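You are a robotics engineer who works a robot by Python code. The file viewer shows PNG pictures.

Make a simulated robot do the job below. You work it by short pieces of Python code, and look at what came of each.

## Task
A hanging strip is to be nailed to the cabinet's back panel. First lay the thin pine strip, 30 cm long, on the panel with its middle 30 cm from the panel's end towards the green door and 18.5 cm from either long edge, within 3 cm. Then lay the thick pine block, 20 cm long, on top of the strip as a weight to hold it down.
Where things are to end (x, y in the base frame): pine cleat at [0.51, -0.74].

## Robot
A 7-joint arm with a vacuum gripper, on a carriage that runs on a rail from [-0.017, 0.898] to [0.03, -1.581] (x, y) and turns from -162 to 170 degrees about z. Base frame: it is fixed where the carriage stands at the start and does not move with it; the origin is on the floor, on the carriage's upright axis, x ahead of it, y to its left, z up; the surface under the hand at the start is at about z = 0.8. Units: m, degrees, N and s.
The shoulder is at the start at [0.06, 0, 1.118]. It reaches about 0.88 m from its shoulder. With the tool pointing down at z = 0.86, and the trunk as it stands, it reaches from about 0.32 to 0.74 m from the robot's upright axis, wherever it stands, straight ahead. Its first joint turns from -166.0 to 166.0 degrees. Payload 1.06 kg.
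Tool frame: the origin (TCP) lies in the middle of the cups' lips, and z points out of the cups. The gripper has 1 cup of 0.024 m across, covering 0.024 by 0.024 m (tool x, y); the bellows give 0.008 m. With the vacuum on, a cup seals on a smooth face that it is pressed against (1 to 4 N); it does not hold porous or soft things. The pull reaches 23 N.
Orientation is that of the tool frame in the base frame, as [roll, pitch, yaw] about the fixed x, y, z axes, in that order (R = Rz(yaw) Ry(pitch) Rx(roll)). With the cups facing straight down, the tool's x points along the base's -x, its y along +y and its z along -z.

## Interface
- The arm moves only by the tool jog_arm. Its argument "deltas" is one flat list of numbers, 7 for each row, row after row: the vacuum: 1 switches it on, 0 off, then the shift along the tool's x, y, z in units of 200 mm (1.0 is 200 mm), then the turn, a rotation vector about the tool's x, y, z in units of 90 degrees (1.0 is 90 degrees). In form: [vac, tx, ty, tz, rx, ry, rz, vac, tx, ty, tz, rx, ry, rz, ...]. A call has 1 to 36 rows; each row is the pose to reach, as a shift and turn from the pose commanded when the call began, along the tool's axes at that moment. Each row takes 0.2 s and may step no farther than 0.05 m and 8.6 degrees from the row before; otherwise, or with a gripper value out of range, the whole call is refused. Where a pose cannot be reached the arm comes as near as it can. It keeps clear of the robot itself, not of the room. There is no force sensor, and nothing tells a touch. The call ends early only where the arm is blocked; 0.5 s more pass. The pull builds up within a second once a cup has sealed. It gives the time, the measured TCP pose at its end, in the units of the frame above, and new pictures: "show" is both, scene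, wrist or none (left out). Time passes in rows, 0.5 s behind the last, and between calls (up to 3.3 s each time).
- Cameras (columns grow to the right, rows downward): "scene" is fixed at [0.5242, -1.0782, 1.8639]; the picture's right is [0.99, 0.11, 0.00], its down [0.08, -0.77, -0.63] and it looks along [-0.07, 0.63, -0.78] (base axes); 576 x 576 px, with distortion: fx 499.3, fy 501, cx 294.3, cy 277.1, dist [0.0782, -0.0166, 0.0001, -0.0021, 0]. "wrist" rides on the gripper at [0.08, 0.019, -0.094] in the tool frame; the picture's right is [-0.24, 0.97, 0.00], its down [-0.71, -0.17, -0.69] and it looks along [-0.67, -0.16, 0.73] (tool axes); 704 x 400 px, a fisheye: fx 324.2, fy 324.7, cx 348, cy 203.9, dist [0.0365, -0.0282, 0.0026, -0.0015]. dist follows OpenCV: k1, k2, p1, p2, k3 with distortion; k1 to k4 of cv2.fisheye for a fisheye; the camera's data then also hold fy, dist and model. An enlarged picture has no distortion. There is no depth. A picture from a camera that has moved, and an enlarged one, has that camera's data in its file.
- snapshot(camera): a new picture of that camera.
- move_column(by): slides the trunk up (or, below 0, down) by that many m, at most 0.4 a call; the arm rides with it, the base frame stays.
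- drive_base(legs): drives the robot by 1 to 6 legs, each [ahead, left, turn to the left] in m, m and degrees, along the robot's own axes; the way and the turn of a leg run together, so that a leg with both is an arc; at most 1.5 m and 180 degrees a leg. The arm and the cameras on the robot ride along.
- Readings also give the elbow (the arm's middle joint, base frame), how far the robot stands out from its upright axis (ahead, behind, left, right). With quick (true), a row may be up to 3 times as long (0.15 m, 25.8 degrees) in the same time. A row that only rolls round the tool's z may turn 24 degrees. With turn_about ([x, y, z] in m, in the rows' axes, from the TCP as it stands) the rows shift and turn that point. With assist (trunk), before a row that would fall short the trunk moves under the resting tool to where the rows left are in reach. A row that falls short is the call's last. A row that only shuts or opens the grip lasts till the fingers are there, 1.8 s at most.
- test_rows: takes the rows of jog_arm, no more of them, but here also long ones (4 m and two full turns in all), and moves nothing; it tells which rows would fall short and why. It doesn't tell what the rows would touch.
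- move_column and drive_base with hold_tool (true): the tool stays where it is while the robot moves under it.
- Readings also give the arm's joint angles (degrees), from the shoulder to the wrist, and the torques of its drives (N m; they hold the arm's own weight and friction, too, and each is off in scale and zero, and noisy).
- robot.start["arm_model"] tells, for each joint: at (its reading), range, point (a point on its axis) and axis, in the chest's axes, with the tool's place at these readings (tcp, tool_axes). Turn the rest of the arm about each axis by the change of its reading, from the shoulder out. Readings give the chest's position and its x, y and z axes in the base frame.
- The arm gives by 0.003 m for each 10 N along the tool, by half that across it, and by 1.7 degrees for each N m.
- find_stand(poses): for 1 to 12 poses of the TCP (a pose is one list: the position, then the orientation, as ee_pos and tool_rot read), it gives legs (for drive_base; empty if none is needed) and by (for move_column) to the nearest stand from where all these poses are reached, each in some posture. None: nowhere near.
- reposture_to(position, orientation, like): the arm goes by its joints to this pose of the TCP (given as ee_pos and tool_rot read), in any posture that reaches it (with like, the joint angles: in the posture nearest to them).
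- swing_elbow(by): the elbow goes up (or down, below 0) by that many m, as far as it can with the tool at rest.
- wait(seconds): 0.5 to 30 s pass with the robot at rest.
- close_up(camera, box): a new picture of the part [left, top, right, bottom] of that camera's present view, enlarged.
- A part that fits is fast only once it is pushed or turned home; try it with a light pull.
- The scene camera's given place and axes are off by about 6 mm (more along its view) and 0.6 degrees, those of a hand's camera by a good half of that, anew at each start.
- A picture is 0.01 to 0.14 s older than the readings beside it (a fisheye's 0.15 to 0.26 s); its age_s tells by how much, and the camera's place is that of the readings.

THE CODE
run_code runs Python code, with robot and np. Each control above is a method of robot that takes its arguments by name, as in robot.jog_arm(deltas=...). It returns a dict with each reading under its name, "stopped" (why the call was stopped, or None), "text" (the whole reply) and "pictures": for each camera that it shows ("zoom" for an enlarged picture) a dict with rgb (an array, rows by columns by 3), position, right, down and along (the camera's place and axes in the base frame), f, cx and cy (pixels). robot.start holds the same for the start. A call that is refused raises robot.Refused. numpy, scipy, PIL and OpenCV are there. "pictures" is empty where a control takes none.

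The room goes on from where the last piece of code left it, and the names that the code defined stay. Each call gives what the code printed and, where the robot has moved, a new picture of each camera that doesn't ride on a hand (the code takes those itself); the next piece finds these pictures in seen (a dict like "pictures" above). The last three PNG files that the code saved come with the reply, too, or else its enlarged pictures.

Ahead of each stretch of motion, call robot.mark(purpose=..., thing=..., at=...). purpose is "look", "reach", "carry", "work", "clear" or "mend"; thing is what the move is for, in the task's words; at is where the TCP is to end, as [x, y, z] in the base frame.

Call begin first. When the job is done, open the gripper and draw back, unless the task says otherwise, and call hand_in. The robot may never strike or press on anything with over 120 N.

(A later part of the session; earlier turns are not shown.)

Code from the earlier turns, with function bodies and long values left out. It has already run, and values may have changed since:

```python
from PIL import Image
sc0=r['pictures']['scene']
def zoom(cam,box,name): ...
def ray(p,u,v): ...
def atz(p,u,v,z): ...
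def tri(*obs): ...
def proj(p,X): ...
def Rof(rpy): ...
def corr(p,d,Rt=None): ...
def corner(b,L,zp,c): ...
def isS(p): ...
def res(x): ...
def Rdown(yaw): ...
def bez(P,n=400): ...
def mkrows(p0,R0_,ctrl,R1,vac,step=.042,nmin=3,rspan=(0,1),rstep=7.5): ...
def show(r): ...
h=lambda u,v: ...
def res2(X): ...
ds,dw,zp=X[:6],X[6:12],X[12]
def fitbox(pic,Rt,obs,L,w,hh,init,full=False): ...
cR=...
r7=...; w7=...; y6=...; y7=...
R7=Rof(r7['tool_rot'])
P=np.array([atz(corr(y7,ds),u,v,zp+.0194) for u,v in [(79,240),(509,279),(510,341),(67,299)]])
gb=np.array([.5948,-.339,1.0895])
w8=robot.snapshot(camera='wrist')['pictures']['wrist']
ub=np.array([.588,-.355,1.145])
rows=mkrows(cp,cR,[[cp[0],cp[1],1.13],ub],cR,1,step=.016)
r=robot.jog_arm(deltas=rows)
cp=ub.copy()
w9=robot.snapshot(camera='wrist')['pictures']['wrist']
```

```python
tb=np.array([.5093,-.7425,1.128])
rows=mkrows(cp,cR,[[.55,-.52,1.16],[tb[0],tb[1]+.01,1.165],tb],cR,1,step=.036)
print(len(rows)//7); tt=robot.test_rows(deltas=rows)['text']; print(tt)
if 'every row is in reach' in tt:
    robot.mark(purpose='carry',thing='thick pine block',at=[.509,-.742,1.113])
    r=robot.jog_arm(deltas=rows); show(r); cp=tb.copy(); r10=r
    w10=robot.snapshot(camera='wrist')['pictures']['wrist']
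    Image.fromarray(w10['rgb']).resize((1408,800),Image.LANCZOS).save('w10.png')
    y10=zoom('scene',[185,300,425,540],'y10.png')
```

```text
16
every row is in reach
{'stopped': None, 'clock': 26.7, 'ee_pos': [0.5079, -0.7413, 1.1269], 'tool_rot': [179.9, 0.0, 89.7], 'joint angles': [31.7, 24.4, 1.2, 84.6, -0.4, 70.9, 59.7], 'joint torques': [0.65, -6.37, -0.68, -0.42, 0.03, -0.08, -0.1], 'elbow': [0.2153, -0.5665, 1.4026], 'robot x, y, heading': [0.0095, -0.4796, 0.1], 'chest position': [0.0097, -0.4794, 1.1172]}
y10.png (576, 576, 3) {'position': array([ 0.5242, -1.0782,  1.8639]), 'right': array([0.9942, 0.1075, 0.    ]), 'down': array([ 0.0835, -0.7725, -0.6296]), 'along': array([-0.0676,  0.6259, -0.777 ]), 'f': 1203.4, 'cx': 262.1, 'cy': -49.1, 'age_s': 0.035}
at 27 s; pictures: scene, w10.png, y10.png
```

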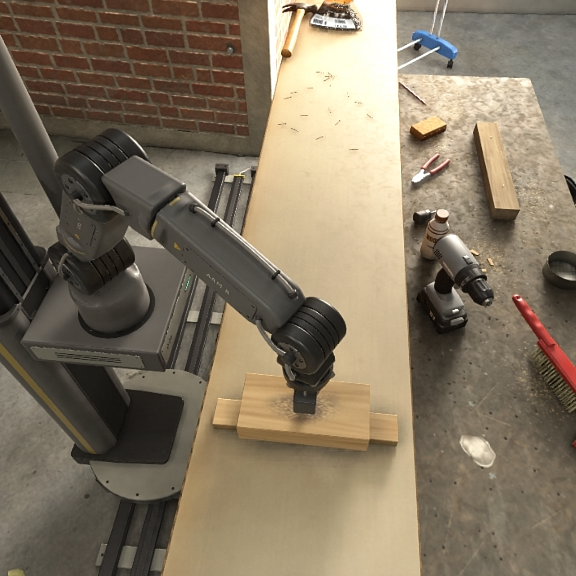

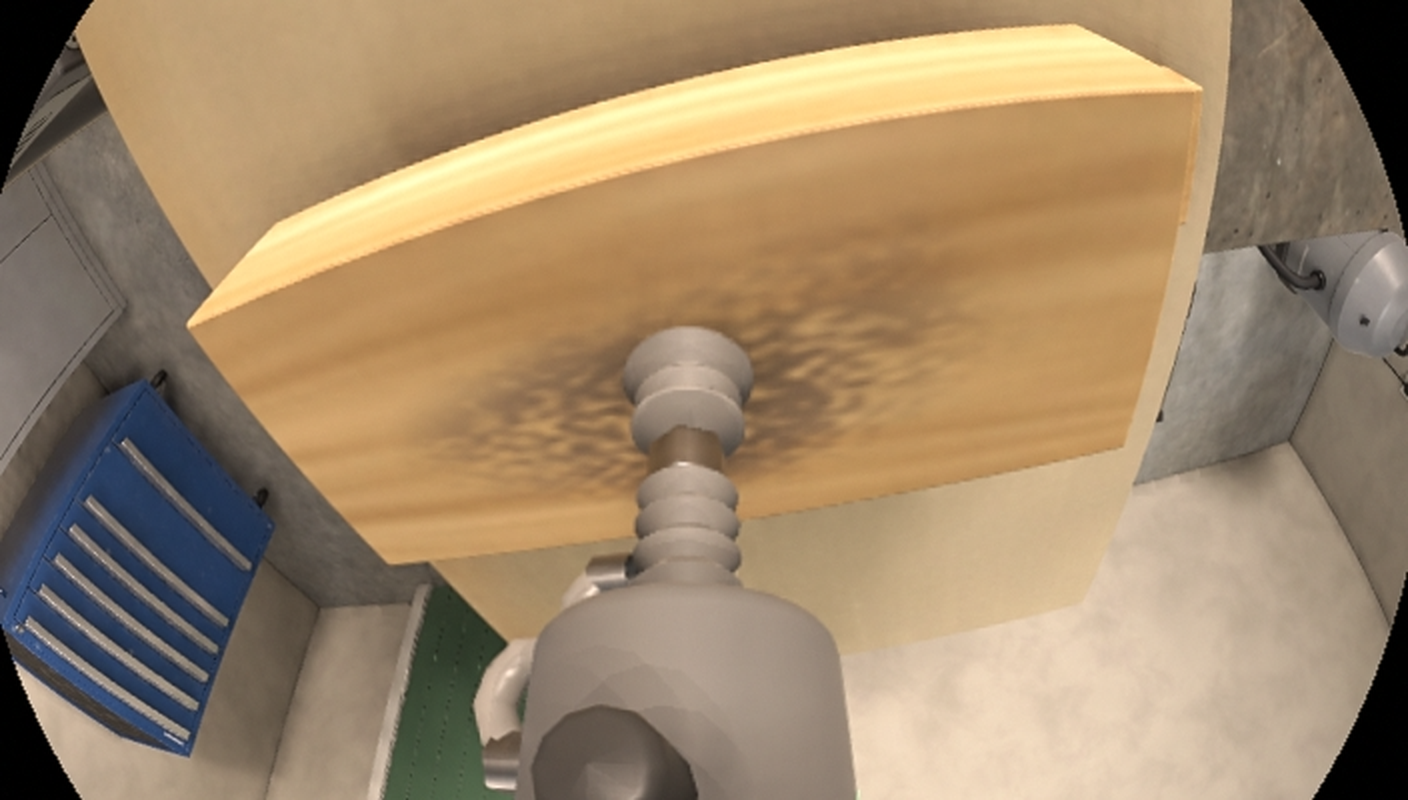

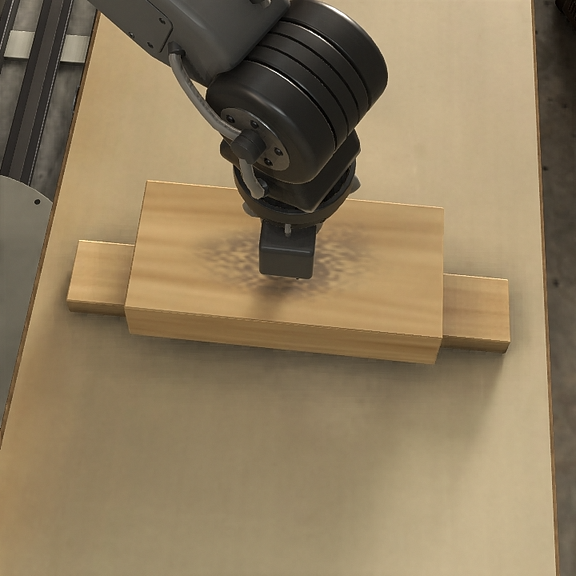

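```python
Pb=np.array([atz(corr(y10,ds),u,v,1.127) for u,v in [(146,181),(444,208),(442,337),(125,306)]]); print(Pb,Pb.mean(0))
off=P.mean(0)[:2]-Pb.mean(0)[:2]; print(off)
if np.linalg.norm(off)<.008:
    t3=np.r_[cp[:2]+off,1.112]
    rows=mkrows(cp,cR,[[t3[0],t3[1],1.122],t3],cR,1,step=.006); rows+=rows[-7:]
    robot.mark(purpose='carry',thing='thick pine block',at=t3.tolist())
    r=robot.jog_arm(deltas=rows); show(r); cp=t3.copy(); r11=r
    w11=robot.snapshot(camera='wrist')['pictures']['wrist']
    Image.fromarray(w11['rgb']).resize((1408,800),Image.LANCZOS).save('w11.png')
    y11=zoom('scene',[185,300,425,540],'y11.png')
```

```text
[[ 0.4062 -0.7013  1.127 ]
 [ 0.6062 -0.6995  1.127 ]
 [ 0.6062 -0.7873  1.127 ]
 [ 0.4078 -0.789   1.127 ]] [ 0.5066 -0.7443  1.127 ]
[0.0013 0.0022]
{'stopped': None, 'clock': 27.7, 'ee_pos': [0.5094, -0.7393, 1.1157], 'tool_rot': [179.9, 0.0, 89.7], 'joint angles': [31.4, 25.1, 1.1, 85.6, -0.5, 69.2, 60.0], 'joint torques': [-0.48, -1.47, -0.23, 1.64, 0.14, -0.57, -0.02], 'elbow': [0.2181, -0.5692, 1.3995], 'robot x, y, heading': [0.0095, -0.4796, 0.1], 'chest position': [0.0082, -0.4781, 1.1176]}
y11.png (576, 576, 3) {'position': array([ 0.5242, -1.0782,  1.8639]), 'right': array([0.9942, 0.1075, 0.    ]), 'down': array([ 0.0835, -0.7725, -0.6296]), 'along': array([-0.0676,  0.6259, -0.777 ]), 'f': 1203.4, 'cx': 262.1, 'cy': -49.1, 'age_s': 0.022}
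at 28 s; pictures: scene, w11.png, y11.png
```

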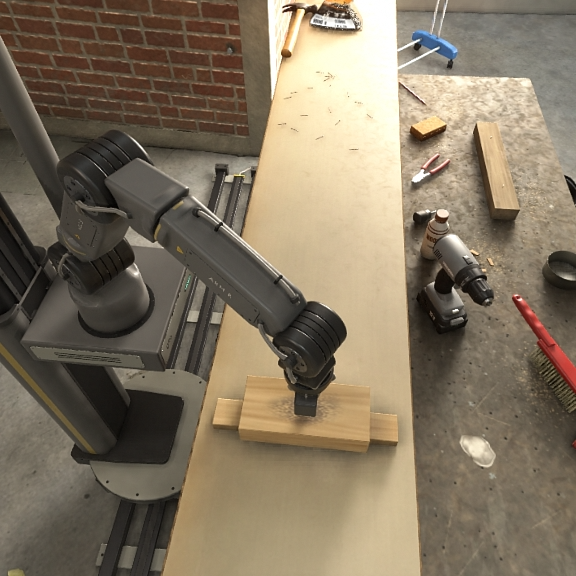

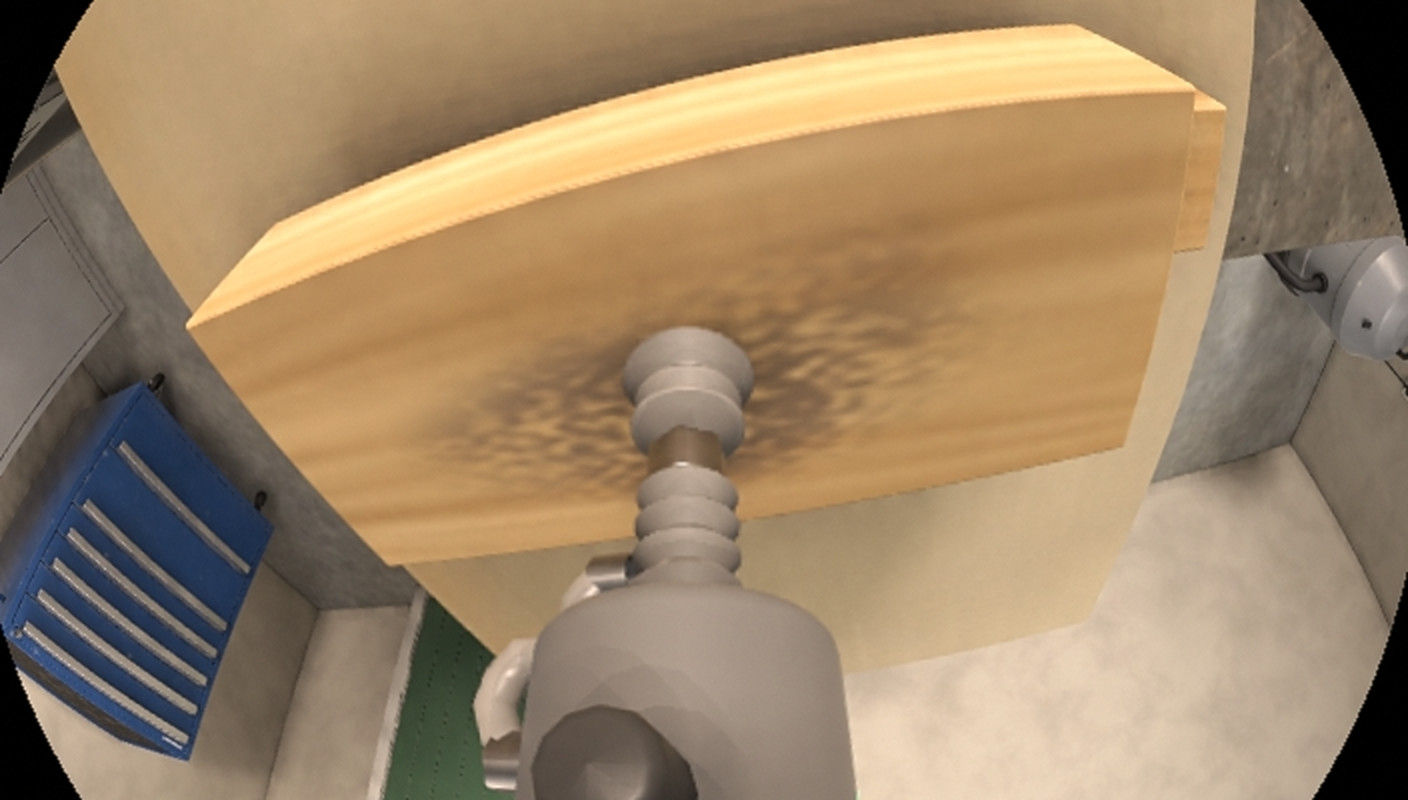

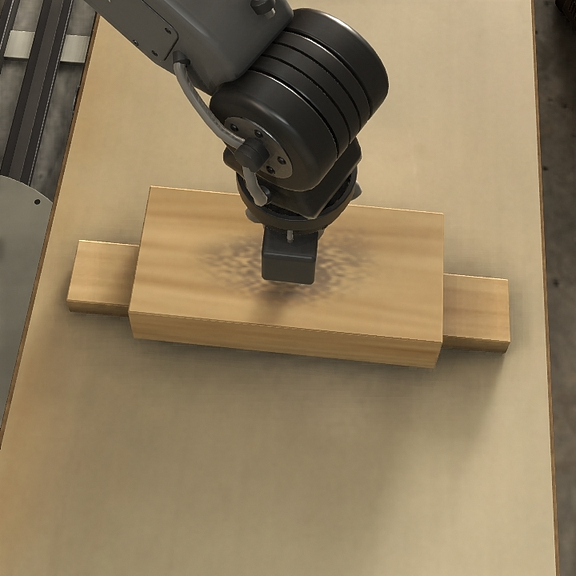

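```python
e=np.array([.46,-.66,1.25])
rows=[0.]*21+mkrows(cp,cR,[[cp[0],cp[1],1.19],[cp[0],cp[1],1.22],e],cR,0,step=.036)
tt=robot.test_rows(deltas=rows)['text']; print(tt)
if 'every row is in reach' in tt:
    robot.mark(purpose='clear',thing='thick pine block',at=e.tolist())
    r=robot.jog_arm(deltas=rows); show(r); cp=e.copy(); r12=r
    w12=robot.snapshot(camera='wrist')['pictures']['wrist']
    Image.fromarray(w12['rgb']).resize((1408,800),Image.LANCZOS).save('w12.png')
    y12=zoom('scene',[185,300,425,540],'y12.png')
    sc1=robot.snapshot(camera='scene')['pictures']['scene']
    Image.fromarray(np.hstack([sc0['rgb'],sc1['rgb']])).save('cmp.png')
```

```text
every row is in reach
{'stopped': None, 'clock': 30.8, 'ee_pos': [0.4597, -0.6585, 1.2501], 'tool_rot': [179.9, 0.0, 89.7], 'joint angles': [26.6, 7.5, 2.0, 87.4, -0.3, 84.9, 65.6], 'joint torques': [0.83, -13.91, -0.77, -8.69, 0.07, -0.09, -0.09], 'elbow': [0.1393, -0.5141, 1.441], 'robot x, y, heading': [0.0095, -0.4796, 0.1], 'chest position': [0.0096, -0.4789, 1.1173]}
y12.png (576, 576, 3) {'position': array([ 0.5242, -1.0782,  1.8639]), 'right': array([0.9942, 0.1075, 0.    ]), 'down': array([ 0.0835, -0.7725, -0.6296]), 'along': array([-0.0676,  0.6259, -0.777 ]), 'f': 1203.4, 'cx': 262.1, 'cy': -49.1, 'age_s': 0.033}
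at 31 s; pictures: scene, w12.png, y12.png, cmp.png
```

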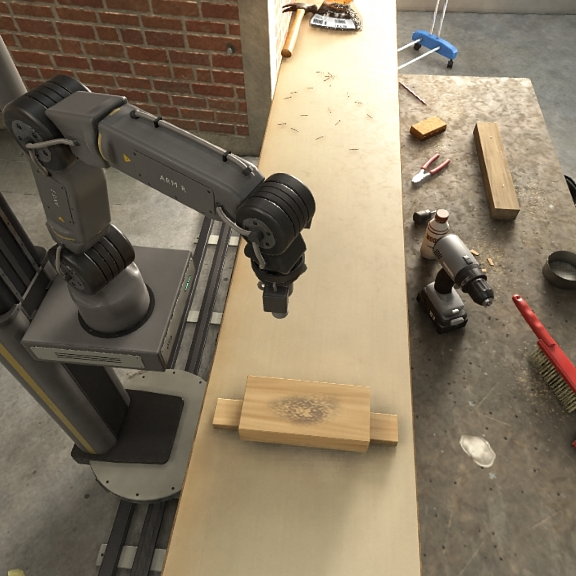

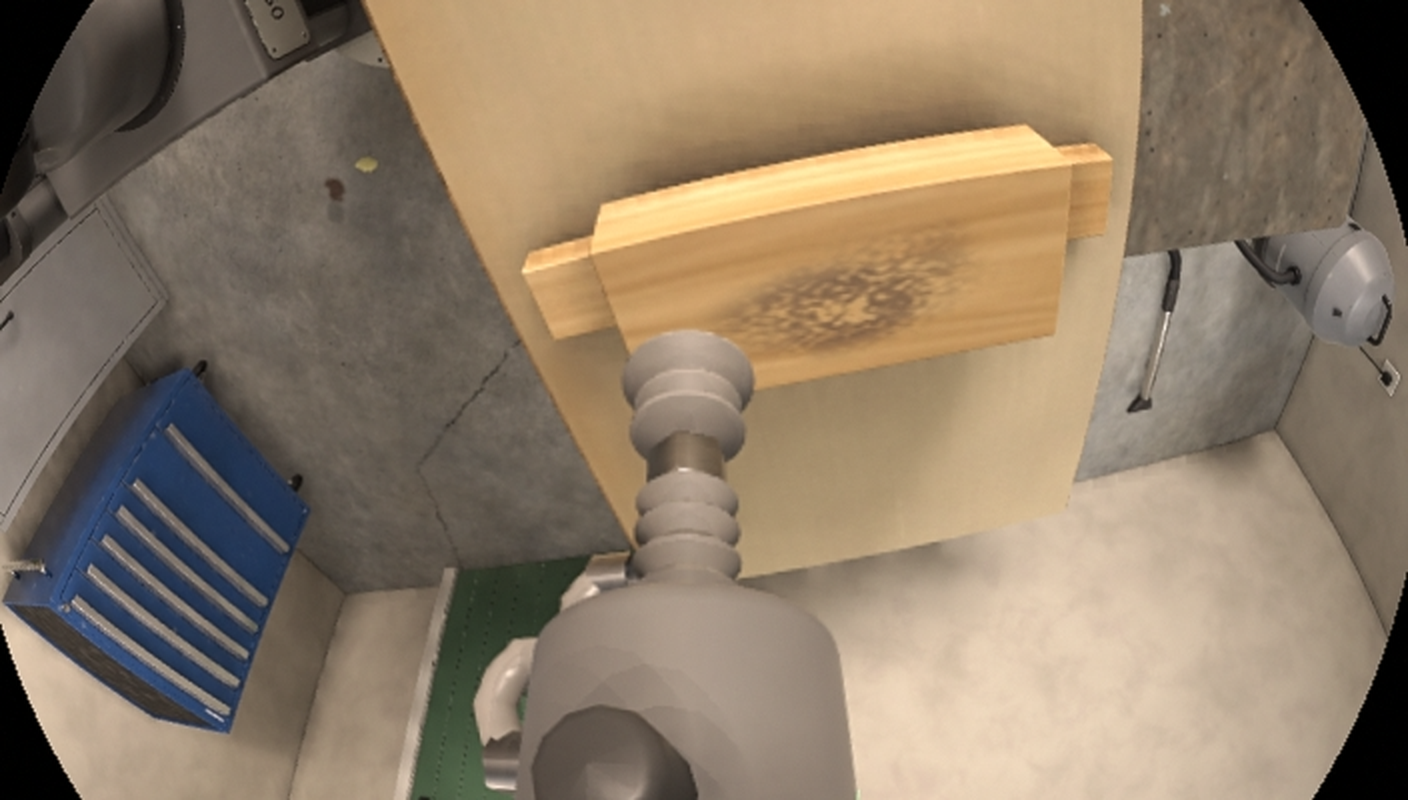

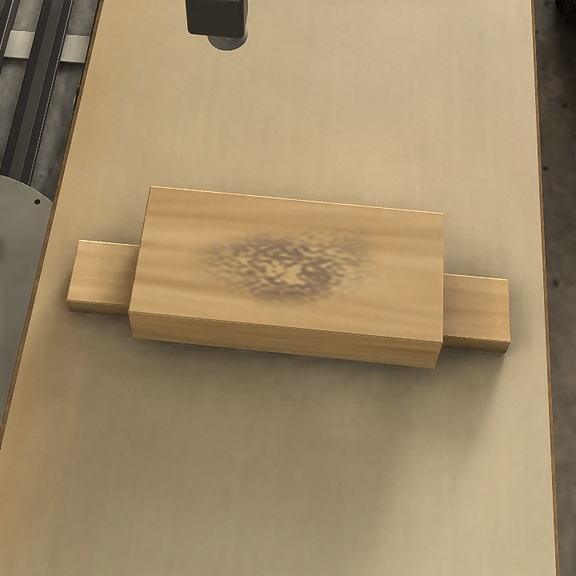

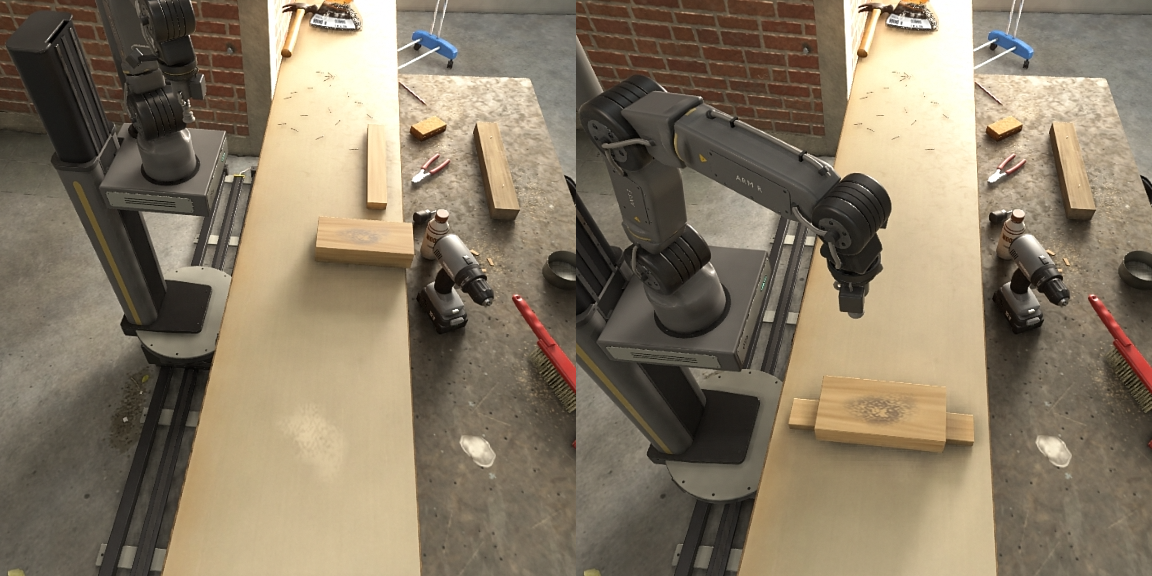

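```python
Cs=corr(y12,ds); Cw=corr(w12,dw,Rof(r12['tool_rot']))
print('strip',np.mean([atz(Cs,u,v,zp+.0194) for u,v in [(79,240),(509,279),(510,341),(67,299)]],0))
print('block',np.mean([atz(Cs,u,v,zp+.0636) for u,v in [(150,186),(444,213),(442,342),(129,311)]],0))
print('strip (wrist)',np.mean([atz(Cw,*h(u,v),zp+.0194) for u,v in [(523,272),(555,339),(1112,158),(1105,234)]],0))
print('end',atz(Cw,*h(1066,511),zp),atz(Cw,*h(745,577),zp))
print('edges',atz(Cs,27,320,zp),atz(Cs,548,320,zp))
```

```text
strip [ 0.5079 -0.7421  1.0692]
block [ 0.5079 -0.7414  1.1134]
strip (wrist) [ 0.5105 -0.7394  1.0692]
end [ 0.6919 -1.038   1.0498] [ 0.4122 -1.0474  1.0498]
edges [ 0.3299 -0.7757  1.0498] [ 0.6873 -0.7367  1.0498]
at 31 s; pictures: none, as the robot has not moved
```

Request:
hand_in()

```text
Handed in.
```

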